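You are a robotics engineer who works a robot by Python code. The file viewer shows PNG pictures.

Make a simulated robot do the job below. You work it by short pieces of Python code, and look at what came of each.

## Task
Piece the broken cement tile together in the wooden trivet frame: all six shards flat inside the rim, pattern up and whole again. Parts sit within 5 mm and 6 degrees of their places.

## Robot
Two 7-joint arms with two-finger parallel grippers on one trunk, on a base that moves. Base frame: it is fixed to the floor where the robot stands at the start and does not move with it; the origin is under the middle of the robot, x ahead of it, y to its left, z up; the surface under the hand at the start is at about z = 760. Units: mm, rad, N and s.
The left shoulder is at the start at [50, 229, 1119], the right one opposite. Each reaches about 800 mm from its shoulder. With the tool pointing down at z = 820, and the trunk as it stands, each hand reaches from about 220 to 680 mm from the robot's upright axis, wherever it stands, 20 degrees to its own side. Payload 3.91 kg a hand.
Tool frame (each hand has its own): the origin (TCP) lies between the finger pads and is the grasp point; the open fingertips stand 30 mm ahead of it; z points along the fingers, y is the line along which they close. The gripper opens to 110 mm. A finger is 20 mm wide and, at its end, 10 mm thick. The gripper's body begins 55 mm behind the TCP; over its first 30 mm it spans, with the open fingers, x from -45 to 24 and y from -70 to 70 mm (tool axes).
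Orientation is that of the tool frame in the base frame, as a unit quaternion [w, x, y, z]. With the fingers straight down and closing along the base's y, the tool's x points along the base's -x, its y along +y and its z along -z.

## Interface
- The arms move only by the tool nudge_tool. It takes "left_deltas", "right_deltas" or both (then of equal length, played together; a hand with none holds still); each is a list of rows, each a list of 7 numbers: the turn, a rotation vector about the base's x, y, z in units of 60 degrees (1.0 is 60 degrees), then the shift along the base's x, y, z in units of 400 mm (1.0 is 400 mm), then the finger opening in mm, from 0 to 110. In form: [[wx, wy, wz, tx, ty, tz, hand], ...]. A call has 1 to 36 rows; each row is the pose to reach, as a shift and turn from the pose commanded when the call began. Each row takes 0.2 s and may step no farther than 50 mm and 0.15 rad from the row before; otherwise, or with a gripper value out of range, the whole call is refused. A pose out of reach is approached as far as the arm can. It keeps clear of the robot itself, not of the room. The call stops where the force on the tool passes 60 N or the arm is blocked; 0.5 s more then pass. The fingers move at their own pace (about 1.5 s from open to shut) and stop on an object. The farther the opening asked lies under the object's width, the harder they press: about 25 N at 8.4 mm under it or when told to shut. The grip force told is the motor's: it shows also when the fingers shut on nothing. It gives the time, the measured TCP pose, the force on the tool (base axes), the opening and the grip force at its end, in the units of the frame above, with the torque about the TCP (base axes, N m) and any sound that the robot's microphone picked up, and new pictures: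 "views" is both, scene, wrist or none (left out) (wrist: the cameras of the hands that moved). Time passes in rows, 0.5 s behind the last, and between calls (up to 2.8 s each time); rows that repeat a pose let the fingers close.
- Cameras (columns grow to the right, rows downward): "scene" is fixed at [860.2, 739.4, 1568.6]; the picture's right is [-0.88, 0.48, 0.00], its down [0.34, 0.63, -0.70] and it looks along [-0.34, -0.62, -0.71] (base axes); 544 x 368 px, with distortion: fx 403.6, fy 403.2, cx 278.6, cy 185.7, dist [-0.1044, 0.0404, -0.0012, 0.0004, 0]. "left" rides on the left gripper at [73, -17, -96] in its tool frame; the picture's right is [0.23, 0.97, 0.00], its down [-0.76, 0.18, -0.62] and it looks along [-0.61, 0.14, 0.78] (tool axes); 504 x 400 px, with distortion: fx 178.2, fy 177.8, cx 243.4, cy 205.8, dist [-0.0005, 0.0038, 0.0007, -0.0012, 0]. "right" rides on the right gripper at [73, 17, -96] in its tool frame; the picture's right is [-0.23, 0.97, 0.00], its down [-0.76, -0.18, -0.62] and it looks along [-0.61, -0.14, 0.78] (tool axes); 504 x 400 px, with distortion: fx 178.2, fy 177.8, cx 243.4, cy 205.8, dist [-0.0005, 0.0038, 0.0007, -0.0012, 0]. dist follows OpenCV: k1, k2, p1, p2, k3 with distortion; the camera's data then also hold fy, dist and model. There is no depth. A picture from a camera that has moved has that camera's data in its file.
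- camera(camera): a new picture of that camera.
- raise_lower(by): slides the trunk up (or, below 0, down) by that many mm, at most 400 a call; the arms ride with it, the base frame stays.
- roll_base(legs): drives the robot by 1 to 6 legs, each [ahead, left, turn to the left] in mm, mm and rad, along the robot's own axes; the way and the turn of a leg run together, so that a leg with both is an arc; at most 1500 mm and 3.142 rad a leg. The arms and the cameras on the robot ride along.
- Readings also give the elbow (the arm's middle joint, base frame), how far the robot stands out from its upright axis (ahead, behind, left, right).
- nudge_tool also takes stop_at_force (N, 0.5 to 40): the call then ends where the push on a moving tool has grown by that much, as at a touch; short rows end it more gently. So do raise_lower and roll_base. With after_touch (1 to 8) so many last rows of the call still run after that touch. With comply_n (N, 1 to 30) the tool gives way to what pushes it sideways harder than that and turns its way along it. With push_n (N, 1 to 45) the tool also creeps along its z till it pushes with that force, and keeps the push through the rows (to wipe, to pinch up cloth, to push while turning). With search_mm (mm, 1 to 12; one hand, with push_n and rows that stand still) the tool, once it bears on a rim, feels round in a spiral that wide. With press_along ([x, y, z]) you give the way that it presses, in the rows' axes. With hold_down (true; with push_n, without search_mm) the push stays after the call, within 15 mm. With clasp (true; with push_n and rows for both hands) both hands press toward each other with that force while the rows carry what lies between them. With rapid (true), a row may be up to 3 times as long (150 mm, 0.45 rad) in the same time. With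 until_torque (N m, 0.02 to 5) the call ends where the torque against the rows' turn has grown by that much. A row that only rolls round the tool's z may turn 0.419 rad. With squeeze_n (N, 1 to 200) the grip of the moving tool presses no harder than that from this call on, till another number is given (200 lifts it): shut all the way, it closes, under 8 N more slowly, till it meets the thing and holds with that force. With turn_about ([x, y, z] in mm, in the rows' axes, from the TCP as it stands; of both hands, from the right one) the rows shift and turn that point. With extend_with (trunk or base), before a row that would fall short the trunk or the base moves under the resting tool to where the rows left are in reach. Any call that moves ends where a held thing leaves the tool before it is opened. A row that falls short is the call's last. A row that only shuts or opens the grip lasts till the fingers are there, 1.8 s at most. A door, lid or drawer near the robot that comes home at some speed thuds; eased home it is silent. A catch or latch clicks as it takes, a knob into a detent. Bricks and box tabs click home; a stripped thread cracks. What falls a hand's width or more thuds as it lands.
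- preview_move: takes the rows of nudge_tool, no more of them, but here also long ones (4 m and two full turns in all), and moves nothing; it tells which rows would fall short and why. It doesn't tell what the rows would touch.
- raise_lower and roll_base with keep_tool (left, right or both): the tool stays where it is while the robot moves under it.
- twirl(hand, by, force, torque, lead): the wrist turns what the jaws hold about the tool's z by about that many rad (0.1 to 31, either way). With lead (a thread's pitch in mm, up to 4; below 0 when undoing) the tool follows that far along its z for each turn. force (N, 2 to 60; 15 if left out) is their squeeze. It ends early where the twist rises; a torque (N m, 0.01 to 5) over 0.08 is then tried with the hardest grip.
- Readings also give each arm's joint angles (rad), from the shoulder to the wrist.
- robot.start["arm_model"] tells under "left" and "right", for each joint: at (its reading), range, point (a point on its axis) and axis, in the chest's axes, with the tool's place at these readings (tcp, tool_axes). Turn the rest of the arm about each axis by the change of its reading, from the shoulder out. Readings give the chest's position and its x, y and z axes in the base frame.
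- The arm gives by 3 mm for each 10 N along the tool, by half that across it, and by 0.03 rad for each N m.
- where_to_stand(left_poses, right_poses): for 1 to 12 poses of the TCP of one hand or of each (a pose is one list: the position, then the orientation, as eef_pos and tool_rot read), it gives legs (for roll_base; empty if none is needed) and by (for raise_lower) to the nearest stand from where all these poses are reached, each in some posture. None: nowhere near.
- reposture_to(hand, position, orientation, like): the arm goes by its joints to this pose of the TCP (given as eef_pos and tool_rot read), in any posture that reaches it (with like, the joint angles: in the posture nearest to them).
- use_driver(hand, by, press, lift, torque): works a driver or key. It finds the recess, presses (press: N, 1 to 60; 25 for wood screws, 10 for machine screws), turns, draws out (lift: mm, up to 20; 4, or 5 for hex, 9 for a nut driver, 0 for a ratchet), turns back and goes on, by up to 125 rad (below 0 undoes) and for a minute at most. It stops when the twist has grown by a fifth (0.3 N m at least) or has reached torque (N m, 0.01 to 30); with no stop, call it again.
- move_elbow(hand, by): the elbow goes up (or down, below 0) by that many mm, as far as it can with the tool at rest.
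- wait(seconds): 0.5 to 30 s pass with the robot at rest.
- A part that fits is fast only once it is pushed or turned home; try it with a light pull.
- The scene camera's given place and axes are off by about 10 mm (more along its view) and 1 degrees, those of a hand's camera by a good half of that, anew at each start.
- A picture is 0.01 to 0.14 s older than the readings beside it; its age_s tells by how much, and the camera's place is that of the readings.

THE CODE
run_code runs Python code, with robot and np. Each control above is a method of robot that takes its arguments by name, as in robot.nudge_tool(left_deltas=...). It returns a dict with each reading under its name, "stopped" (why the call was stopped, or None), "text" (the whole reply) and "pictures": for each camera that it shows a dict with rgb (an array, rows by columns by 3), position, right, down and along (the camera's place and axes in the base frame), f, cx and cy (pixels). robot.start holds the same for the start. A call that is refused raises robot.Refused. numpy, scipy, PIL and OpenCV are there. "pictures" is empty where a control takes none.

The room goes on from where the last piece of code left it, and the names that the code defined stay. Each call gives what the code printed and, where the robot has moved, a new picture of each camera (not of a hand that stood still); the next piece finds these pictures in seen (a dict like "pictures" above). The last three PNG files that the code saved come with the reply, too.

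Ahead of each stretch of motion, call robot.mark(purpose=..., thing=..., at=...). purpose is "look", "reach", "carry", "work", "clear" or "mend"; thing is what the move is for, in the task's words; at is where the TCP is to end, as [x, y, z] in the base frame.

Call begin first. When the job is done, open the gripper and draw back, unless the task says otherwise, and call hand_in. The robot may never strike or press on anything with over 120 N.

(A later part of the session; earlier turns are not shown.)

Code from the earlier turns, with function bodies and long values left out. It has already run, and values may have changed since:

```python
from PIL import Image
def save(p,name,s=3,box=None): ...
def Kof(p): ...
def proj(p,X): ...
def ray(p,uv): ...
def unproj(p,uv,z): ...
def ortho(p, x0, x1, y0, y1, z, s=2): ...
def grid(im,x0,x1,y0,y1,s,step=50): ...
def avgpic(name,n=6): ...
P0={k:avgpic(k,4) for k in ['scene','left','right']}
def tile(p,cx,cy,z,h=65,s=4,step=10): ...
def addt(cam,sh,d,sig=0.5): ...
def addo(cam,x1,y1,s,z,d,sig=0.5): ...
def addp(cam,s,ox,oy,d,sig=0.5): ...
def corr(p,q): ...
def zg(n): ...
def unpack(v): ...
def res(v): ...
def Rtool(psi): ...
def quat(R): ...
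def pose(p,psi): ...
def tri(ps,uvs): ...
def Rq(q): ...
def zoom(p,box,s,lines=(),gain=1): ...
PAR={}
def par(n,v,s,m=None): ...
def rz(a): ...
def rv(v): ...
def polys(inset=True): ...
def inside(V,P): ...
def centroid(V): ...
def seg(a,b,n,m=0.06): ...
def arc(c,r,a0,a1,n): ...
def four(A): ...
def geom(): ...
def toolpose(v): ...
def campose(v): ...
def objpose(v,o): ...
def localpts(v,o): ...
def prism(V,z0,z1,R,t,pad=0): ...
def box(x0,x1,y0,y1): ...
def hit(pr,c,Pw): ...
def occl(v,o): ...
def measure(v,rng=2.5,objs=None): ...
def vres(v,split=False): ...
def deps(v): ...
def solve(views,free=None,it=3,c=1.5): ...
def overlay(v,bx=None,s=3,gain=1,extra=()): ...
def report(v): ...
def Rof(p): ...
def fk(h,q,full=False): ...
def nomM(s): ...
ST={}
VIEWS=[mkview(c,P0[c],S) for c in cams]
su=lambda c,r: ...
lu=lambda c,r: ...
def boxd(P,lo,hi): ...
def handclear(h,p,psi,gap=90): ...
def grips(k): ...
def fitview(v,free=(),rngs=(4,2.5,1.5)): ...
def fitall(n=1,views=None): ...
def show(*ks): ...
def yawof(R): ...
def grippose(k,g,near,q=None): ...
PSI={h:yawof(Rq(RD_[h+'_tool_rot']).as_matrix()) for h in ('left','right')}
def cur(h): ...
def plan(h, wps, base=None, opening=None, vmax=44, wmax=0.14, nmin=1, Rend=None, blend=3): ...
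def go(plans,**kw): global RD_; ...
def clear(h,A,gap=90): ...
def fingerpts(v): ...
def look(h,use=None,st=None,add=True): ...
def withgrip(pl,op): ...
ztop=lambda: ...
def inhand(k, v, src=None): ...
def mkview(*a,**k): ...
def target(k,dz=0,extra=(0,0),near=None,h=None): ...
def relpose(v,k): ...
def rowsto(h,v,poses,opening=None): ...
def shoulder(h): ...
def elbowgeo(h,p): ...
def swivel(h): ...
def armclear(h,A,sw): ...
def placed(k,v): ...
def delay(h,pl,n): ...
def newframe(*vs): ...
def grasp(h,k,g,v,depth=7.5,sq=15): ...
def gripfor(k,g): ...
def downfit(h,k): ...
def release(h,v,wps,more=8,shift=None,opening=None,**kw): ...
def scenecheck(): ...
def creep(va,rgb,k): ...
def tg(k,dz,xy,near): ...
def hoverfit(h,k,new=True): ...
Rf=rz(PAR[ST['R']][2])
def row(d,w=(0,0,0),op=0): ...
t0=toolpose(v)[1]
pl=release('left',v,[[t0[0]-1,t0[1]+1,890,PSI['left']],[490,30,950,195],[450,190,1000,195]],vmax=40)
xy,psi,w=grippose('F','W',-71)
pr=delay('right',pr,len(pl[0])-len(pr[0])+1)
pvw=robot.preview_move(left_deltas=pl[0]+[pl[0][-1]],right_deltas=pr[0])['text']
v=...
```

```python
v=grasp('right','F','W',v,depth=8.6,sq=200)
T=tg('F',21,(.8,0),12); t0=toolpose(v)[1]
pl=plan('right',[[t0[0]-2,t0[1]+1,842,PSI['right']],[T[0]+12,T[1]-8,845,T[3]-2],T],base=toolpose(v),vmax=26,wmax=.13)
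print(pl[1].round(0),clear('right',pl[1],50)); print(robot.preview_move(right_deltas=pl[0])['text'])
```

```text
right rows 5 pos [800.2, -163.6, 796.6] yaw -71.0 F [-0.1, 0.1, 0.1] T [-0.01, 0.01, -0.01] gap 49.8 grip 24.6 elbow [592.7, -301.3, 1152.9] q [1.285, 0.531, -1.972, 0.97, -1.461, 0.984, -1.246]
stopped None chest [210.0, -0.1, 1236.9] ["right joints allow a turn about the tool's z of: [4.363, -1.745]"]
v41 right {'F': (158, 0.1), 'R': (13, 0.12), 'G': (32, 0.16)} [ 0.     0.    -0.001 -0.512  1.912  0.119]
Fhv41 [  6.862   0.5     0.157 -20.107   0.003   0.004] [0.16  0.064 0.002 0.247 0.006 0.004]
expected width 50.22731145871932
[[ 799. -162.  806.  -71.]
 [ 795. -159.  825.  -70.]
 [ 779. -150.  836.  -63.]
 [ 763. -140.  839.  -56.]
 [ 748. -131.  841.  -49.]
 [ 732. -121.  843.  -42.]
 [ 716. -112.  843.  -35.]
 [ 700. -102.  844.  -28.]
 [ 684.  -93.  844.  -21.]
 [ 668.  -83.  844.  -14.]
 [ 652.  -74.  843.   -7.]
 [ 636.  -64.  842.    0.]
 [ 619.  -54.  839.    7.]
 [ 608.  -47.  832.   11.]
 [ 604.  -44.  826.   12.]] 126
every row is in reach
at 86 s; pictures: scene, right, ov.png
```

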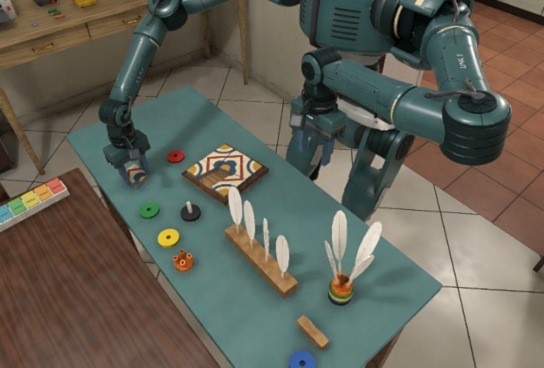

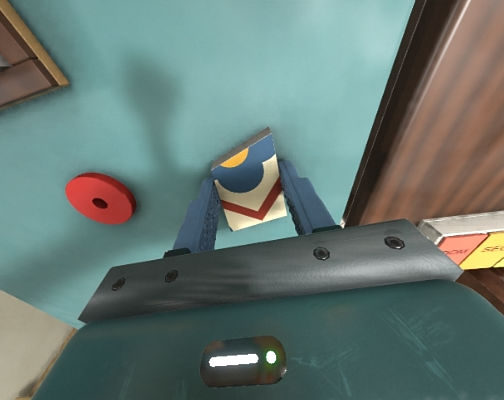

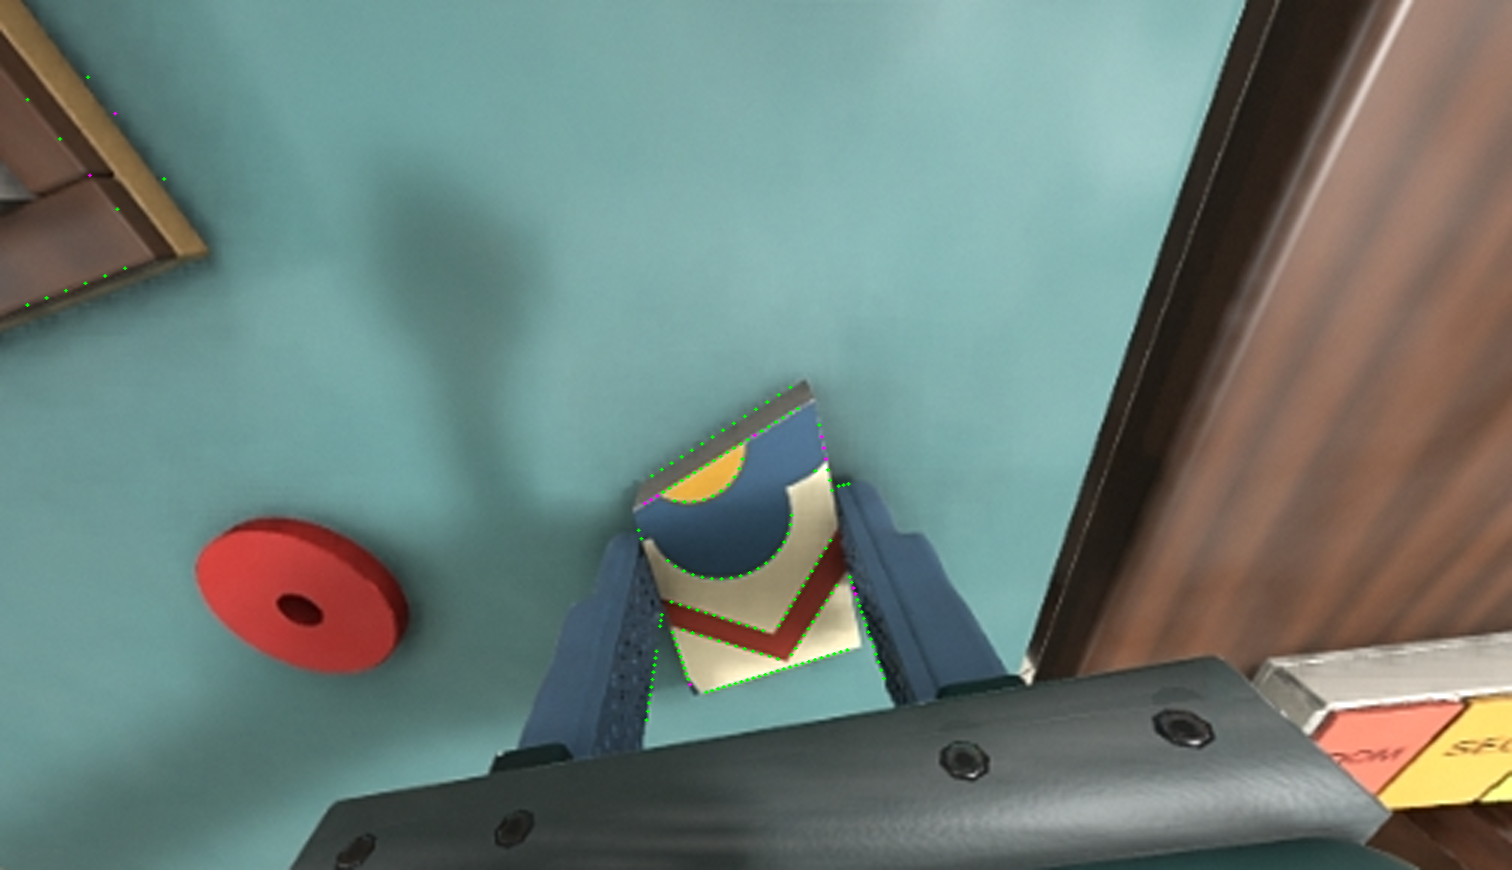

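```python
robot.mark(purpose="carry",thing="far middle shard",at=[float(x) for x in tg('F',10,(0,0),12)[:3]])
r=go({'right':pl})
if not r['stopped']:
    v=hoverfit('right','F'); Image.fromarray(overlay(v)).save('ov.png')
```

```text
right rows 15 pos [605.1, -42.8, 827.4] yaw 11.8 F [0.1, -0.7, -1.4] T [0.01, 0.03, -0.01] gap 49.8 grip 25.0 elbow [603.4, -288.1, 1190.5] q [1.449, 0.489, -2.166, 1.806, -1.871, 0.976, -1.709]
stopped None chest [210.1, -0.1, 1236.8] ["right joints allow a turn about the tool's z of: [5.585, -1.396]"]
v42 right {'B': (163, 0.08), 'A': (126, 0.07), 'D': (96, 0.07), 'C': (29, 0.08), 'F': (157, 0.13), 'E': (96, 0.13), 'R': (71, 0.17), 'G': (33, 0.16)} [-0.002  0.001  0.    -0.321  0.716 -0.687]
v42 right {'B': (163, 0.07), 'A': (126, 0.06), 'D': (96, 0.07), 'C': (29, 0.07), 'F': (157, 0.13), 'E': (97, 0.09), 'R': (71, 0.13), 'G': (33, 0.17)} [-0.002  0.001  0.    -0.257  0.563 -0.687]
Fhv41 [  6.88    0.514   0.157 -20.139   0.003   0.003] [0.22  0.105 0.002 0.361 0.006 0.004]
Fhv42 [  7.222   0.391   0.152 -20.498   0.006  -0.   ] [0.208 0.105 0.002 0.346 0.006 0.004]
cut [ 74.384  18.766  -7.042 -36.89  -18.943  24.704  18.67  -32.647 -18.79   22.768  30.481   0.477   0.38 ] [0.066 0.042 0.046 0.08  0.075 0.055 0.059 0.11  0.15  0.064 0.078 0.019 0.034]
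fr [75.836 87.196  9.306 14.882] [0.056 0.063 0.085 0.086]
th [15.927] [0.059]
zt [759.743] [0.273]
Rv23 [572.83  -57.631   0.365] [0.206 0.212 0.001]
A offset [-1.36  0.67 -0.  ] yaw -0.02 tilt [0. 0.] rim gap [ 0.46 40.2 ] bottom z [-0. -0. -0. -0.]
B offset [-0.51 -1.23 -0.  ] yaw 0.13 tilt [0. 0.] rim gap [1.29 0.5 ] bottom z [-0. -0. -0. -0.]
C offset [-0.12 -1.5  -0.  ] yaw -0.03 tilt [0. 0.] rim gap [1.94 0.32] bottom z [-0. -0. -0. -0.]
D offset [-0.06  0.31 -0.  ] yaw -0.03 tilt [0. 0.] rim gap [1.76 1.5 ] bottom z [-0. -0. -0. -0.]
E offset [ 1.2  1.6 -0. ] yaw 0.00 tilt [0. 0.] rim gap [0.63 0.23] bottom z [-0. -0. -0. -0.]
F offset [ 1.93  0.75 21.51] yaw -0.30 tilt [ 0.08 -0.14] rim gap [-0.18 44.37] bottom z [21.5 21.6 21.5 21.4]
at 90 s; pictures: scene, right, ov.png
```

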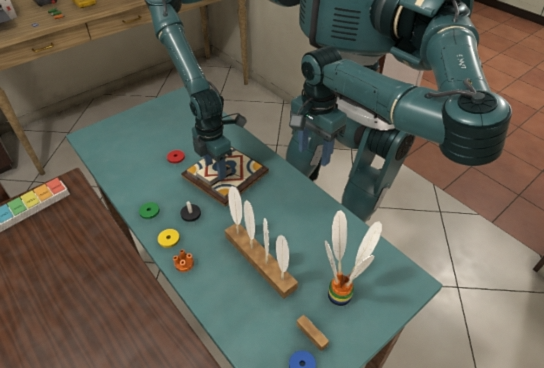

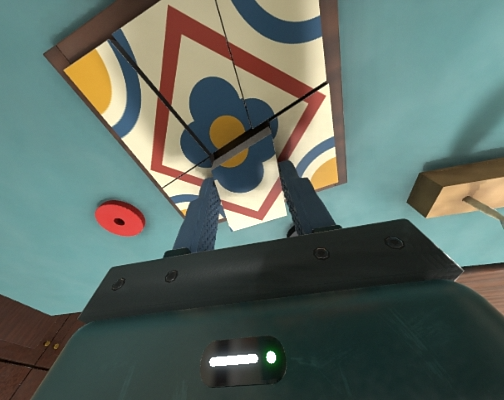

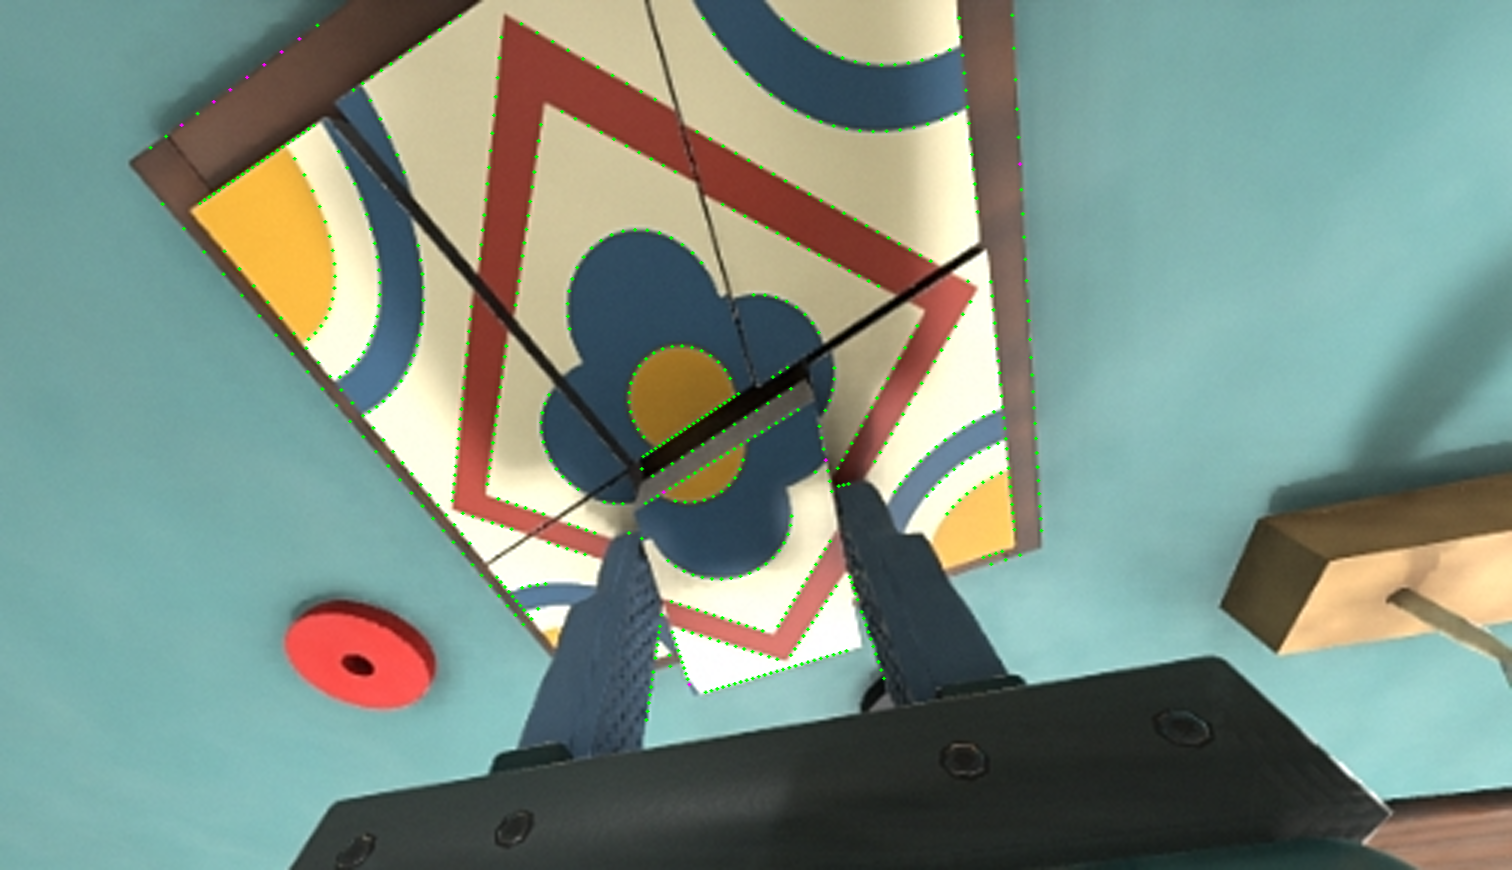

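```python
r=go({'right':rowsto('right',v,[tg('F',dz,e,12) for dz,e in ((18.5,(1.3,.4)),(15,(1.1,.3)),(12.5,(.5,.3)),(10.8,(.3,.3)))])},stop_at_force=3)
v=downfit('right','F'); creep([u for u in VIEWS if u['key']=='v41'][0],v['pic']['rgb'],'F')
vl=look('left',add=False); save(vl['pic'],'l.png',7,(325,20,504,190))
```

```text
right rows 4 pos [602.8, -46.3, 815.3] yaw 12.3 F [0.0, 0.1, -0.4] T [-0.06, -0.03, 0.01] gap 49.8 grip 25.1 elbow [602.3, -288.7, 1184.1] q [1.424, 0.49, -2.176, 1.794, -1.901, 0.951, -1.71]
stopped None chest [210.0, -0.1, 1236.8] ["right joints allow a turn about the tool's z of: [5.585, -1.396]"]
v43 right {'B': (163, 0.07), 'A': (124, 0.06), 'D': (91, 0.07), 'C': (25, 0.09), 'F': (155, 0.07), 'E': (91, 0.08), 'R': (69, 0.15), 'G': (34, 0.18)} [-0.001  0.     0.    -0.     1.54   0.036]
Fhv42 [  7.222   0.391   0.152 -20.498   0.006  -0.   ] [0.208 0.105 0.002 0.346 0.006 0.004]
Fhv43 [  7.109   0.458   0.151 -20.37    0.003   0.003] [0.149 0.061 0.002 0.23  0.006 0.004]
F offset [-0.4  -1.09 10.42] yaw 0.11 tilt [-0.09 -0.39] rim gap [ 2.15 42.85] bottom z [10.6 10.6 10.2 10.3]
creep px [[-0.1, 0.04], [-0.14, -0.01], [0.18, 0.03], [0.19, 0.06]] 0.971
at 91 s; pictures: scene, right, ov.png, l.png
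```

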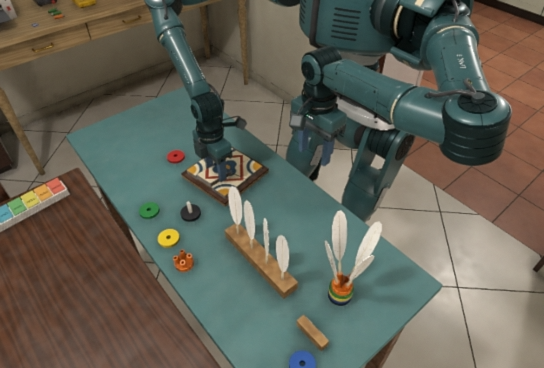

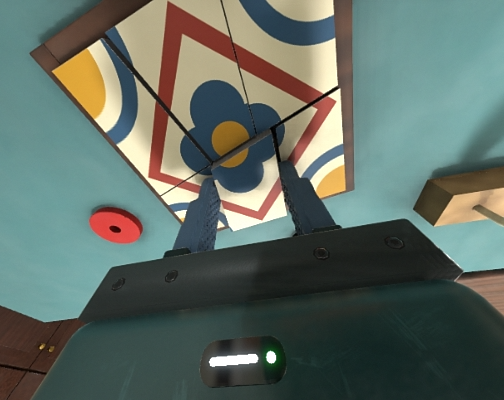

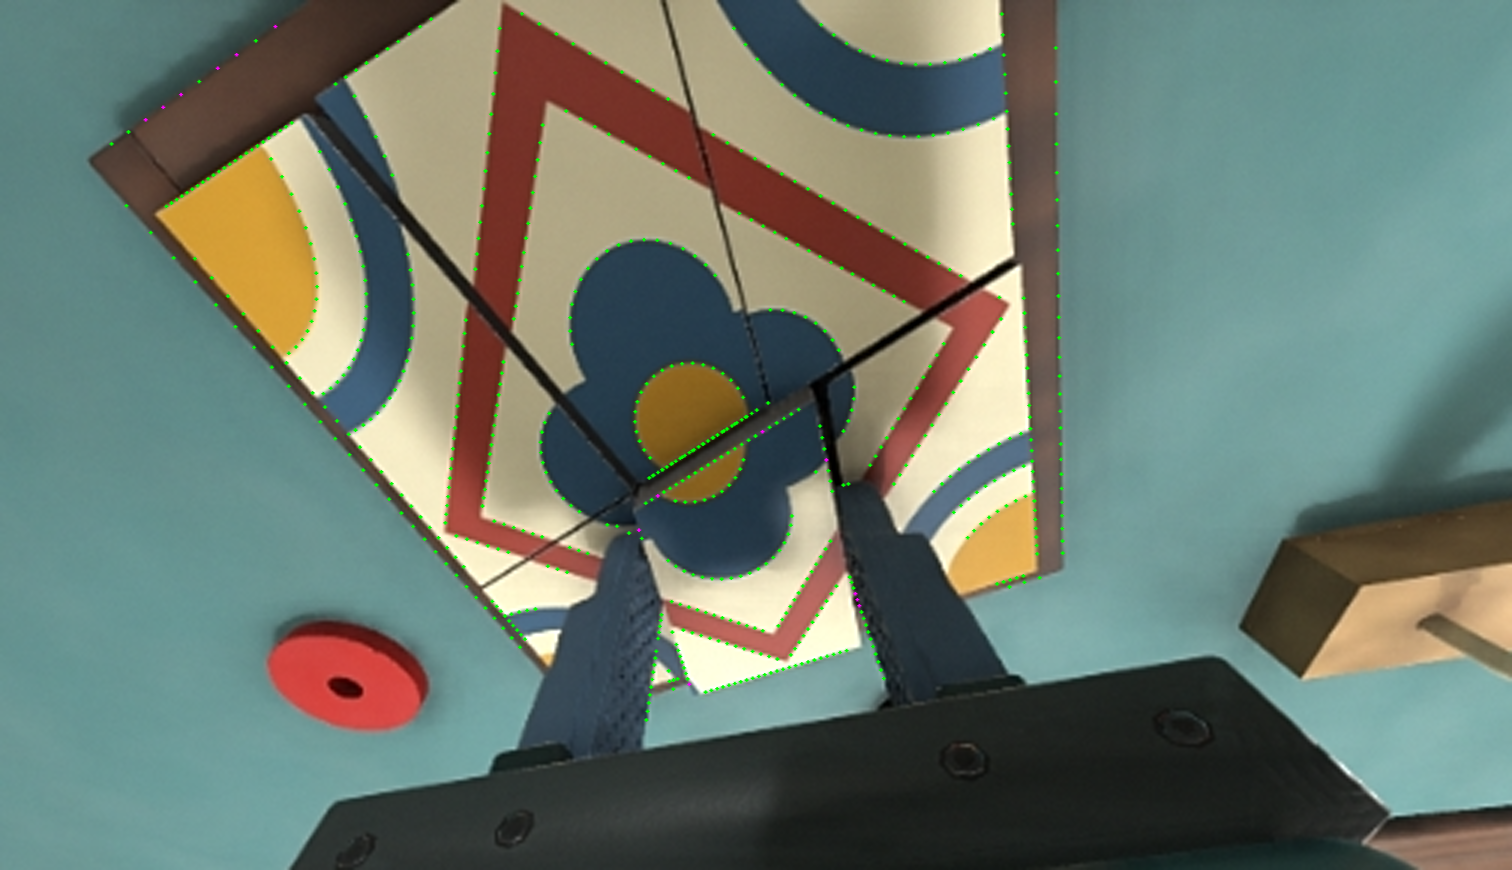

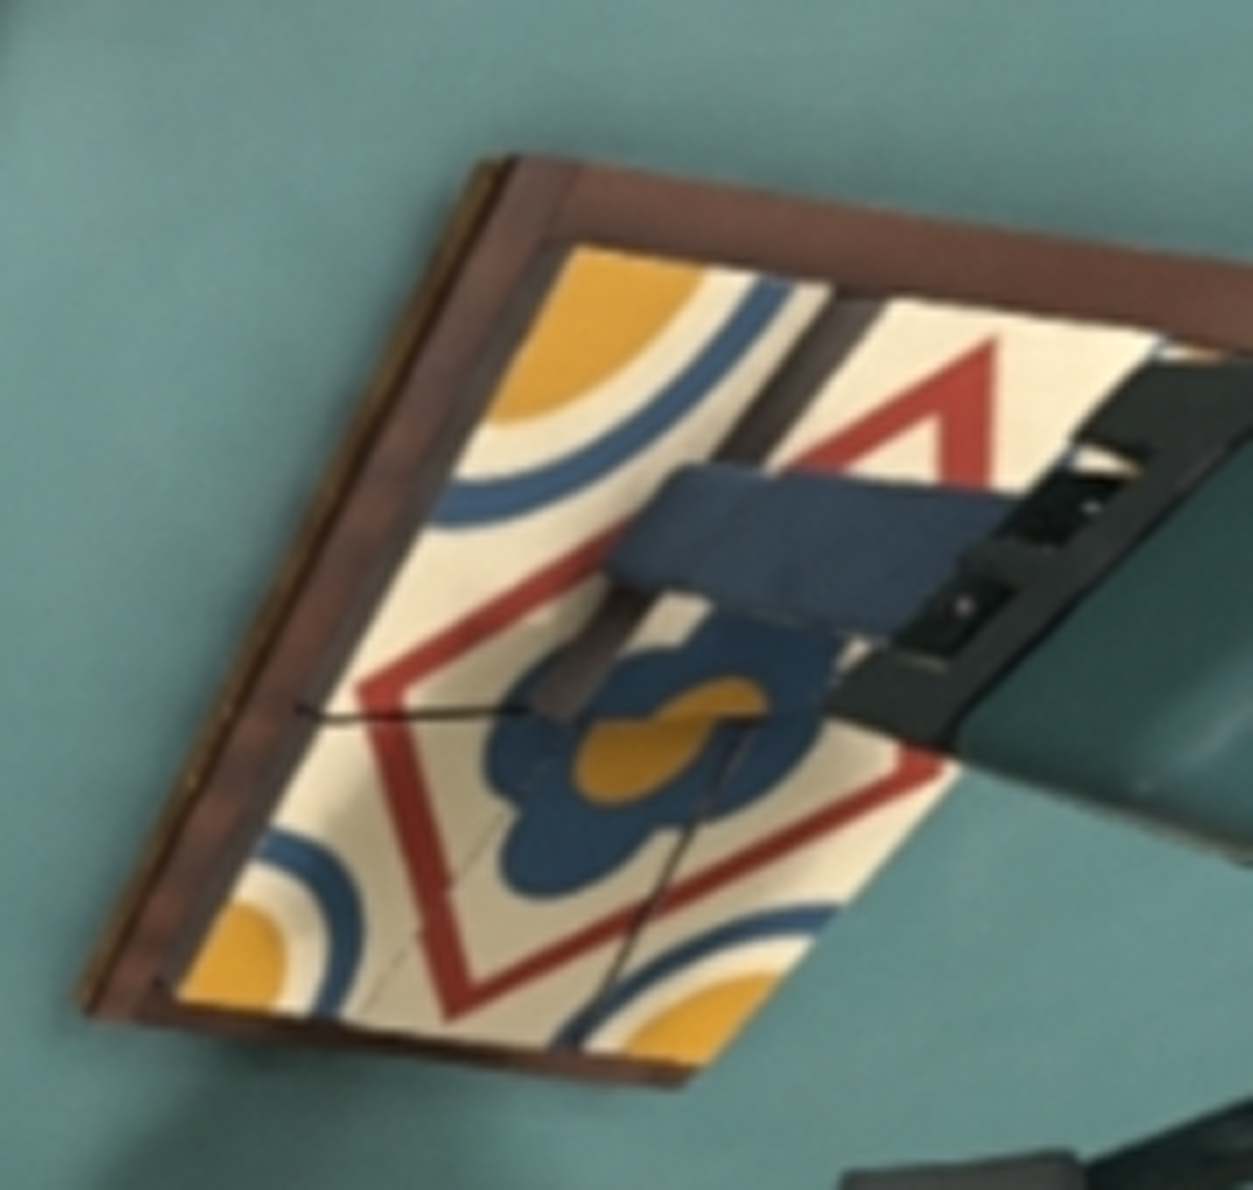

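```python
t0=toolpose(v)[1]
pl=release('right',v,[[t0[0],t0[1],880,PSI['right']],[565,-75,950,PSI['right']]],more=12,vmax=32)
robot.mark(purpose="clear",thing="far middle shard",at=[565,-75,950])
placed('F',v); r=go({'right':pl})
for o in 'ABCDEF':
    k=o+'fend'; par(k,[*PAR[ST[o]][:3],0,0,0],[3,3,.05,3,.05,.05]); ST[o]=k
v=look('right'); vl=look('left'); ks=[ST[o] for o in 'ABCDEF']
fitview(v,rngs=(4,2.5)); fitview(vl,rngs=(2,1.5))
for rg in (2.5,1.5,1.5):
    measure(v,rg); measure(vl,1.5); solve([v,vl],free=ks+[v['key'],vl['key'],v['key']+'g',vl['key']+'g'],it=2)
report(v);report(vl)
for o in 'ABCDEF': relpose(v,o)
Image.fromarray(ortho(campose(v),450,700,-183,67,785,4)).save('final.png')
sc=robot.camera(camera='scene')['pictures']['scene']
Image.fromarray(np.vstack([zoom(P0['scene'],(100,130,450,368),3),zoom(sc,(100,130,450,368),3)])).save('cmp.png')
```

```text
right rows 8 pos [565.3, -75.3, 950.0] yaw 12.3 F [0.5, -1.0, -0.4] T [-0.03, 0.0, 0.01] gap 61.7 grip 0.1 elbow [582.6, -352.8, 1264.6] q [1.73, 0.698, -2.105, 2.21, -1.74, 1.152, -1.644]
stopped None chest [211.3, -0.3, 1236.8] ["right joints allow a turn about the tool's z of: [4.712, -1.396]"]
v45 right {'B': (132, 0.15), 'A': (88, 0.11), 'D': (126, 0.12), 'C': (123, 0.18), 'F': (95, 0.28), 'E': (94, 0.13), 'R': (202, 0.22), 'G': (66, 0.08)} [-0.     0.001  0.    -0.025  1.314 -0.343]
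v46 left {'B': (156, 0.05), 'A': (109, 0.05), 'D': (147, 0.06), 'C': (107, 0.07), 'F': (97, 0.57), 'E': (151, 0.06), 'R': (124, 0.22), 'G': (63, 0.1)} [ 0.001  0.    -0.     0.044 -0.656 -0.981]
v45 right {'B': (132, 0.14), 'A': (88, 0.11), 'D': (126, 0.11), 'C': (123, 0.15), 'F': (96, 0.15), 'E': (94, 0.13), 'R': (166, 0.21), 'G': (66, 0.08)} [ 0.002 -0.002 -0.001 -0.366  0.787 -0.618]
v46 left {'B': (156, 0.05), 'A': (109, 0.05), 'D': (147, 0.05), 'C': (107, 0.07), 'F': (97, 0.03), 'E': (151, 0.04), 'R': (122, 0.19), 'G': (63, 0.1)} [ 0.003 -0.001 -0.001  0.014 -0.969 -0.541]
A offset [-1.5   0.42 -0.72] yaw -0.09 tilt [-0.15  0.  ] rim gap [ 0.32 39.99] bottom z [-0.8 -0.8 -0.6 -0.6]
B offset [-0.63 -1.6  -0.85] yaw 0.15 tilt [-0.2   0.06] rim gap [1.22 0.09] bottom z [-1.  -0.7 -0.8 -1. ]
C offset [-0.26 -2.09 -0.75] yaw 0.23 tilt [-0.36 -0.24] rim gap [ 1.89 -0.28] bottom z [-0.7 -0.5 -0.8 -1. ]
D offset [-0.25  0.09 -0.58] yaw -0.17 tilt [-0.42  0.45] rim gap [1.64 1.76] bottom z [-1.1 -0.7 -0.1 -0.6]
E offset [ 1.2   1.28 -0.51] yaw 0.09 tilt [-0.18 -0.09] rim gap [0.54 0.47] bottom z [-0.3 -0.6 -0.7 -0.4]
F offset [ 0.45 -1.   -0.65] yaw 0.32 tilt [-0.37  0.22] rim gap [ 1.09 42.89] bottom z [-0.5 -1.  -0.8 -0.3]
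at 93 s; pictures: scene, right, final.png, cmp.png
```

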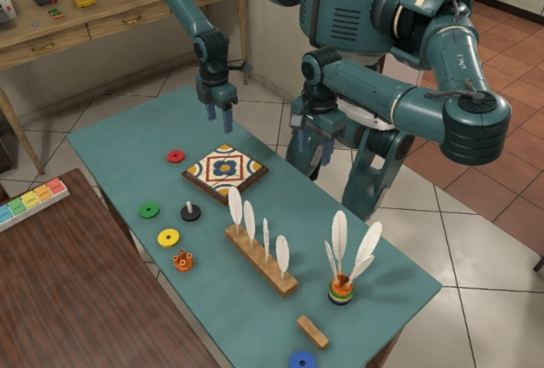

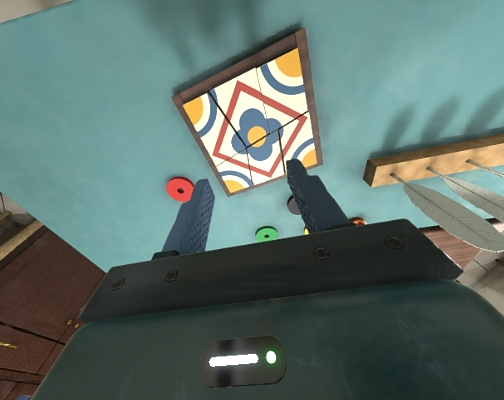

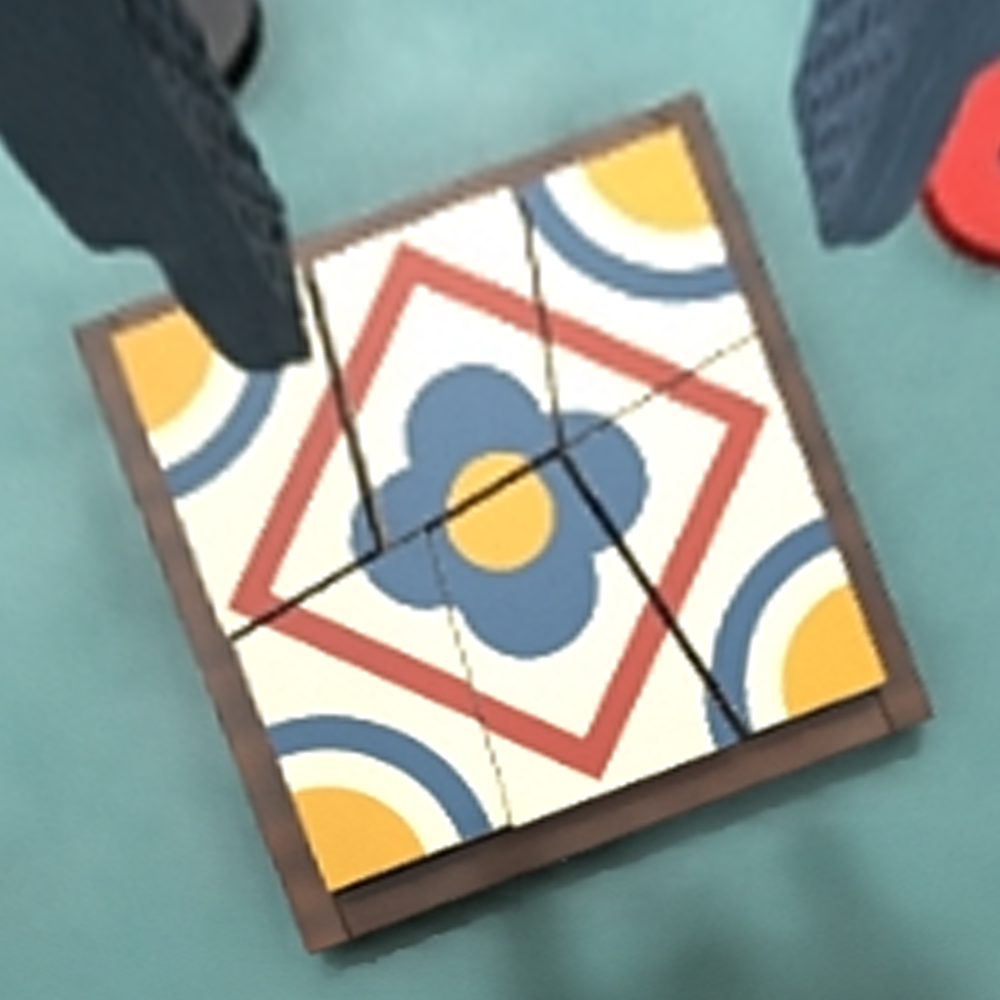

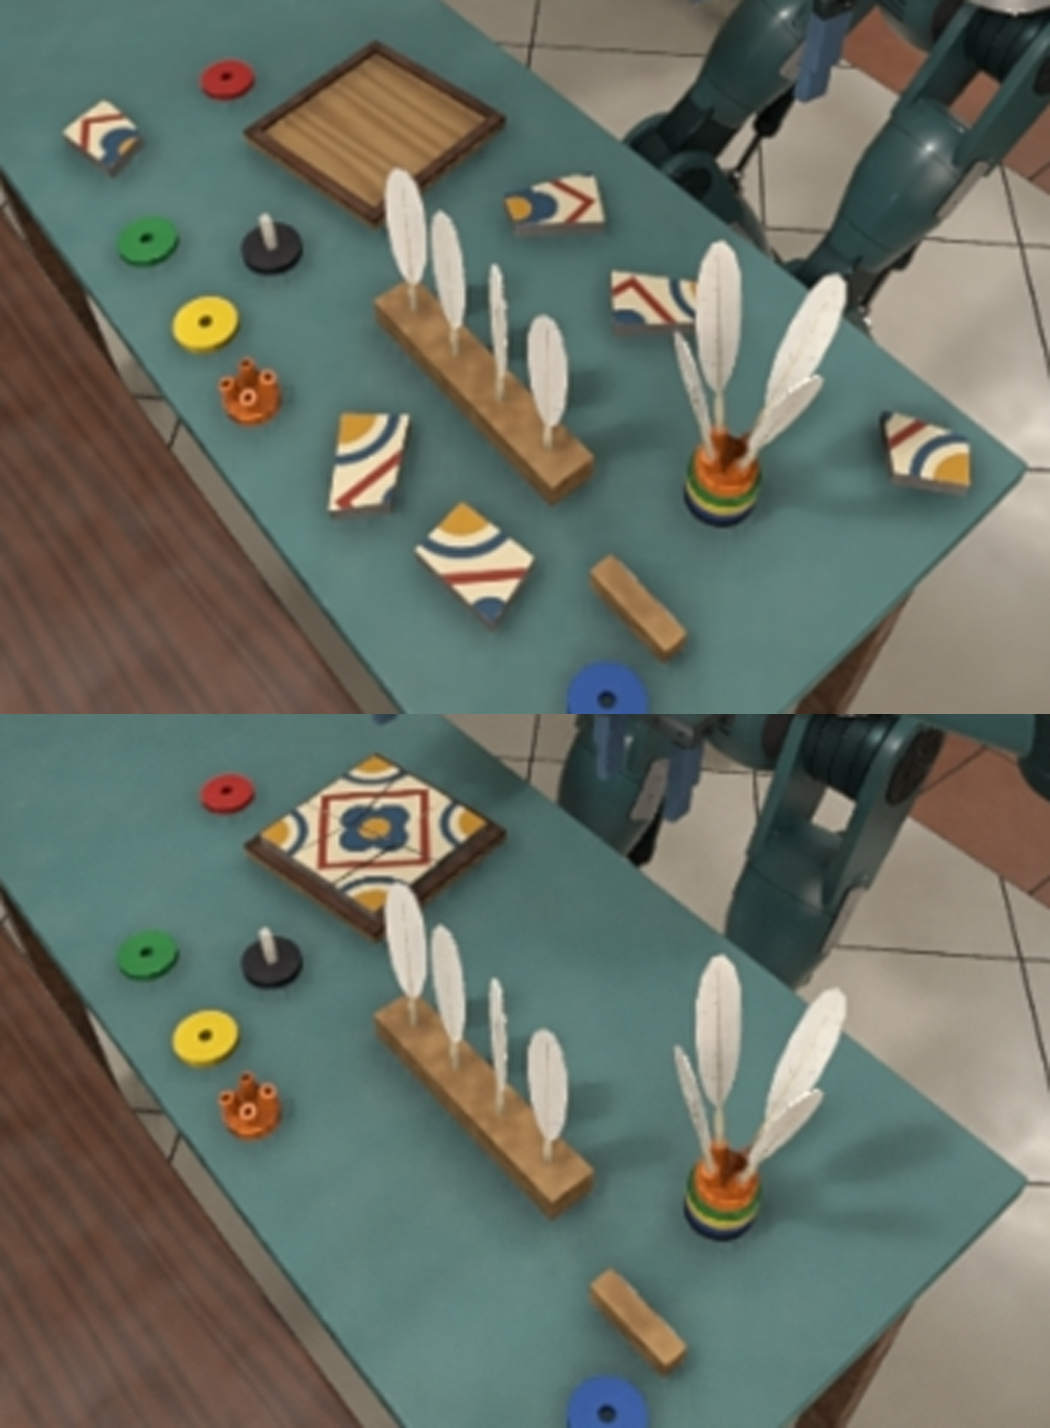

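Request:
hand_in()

```text
Handed in.
```

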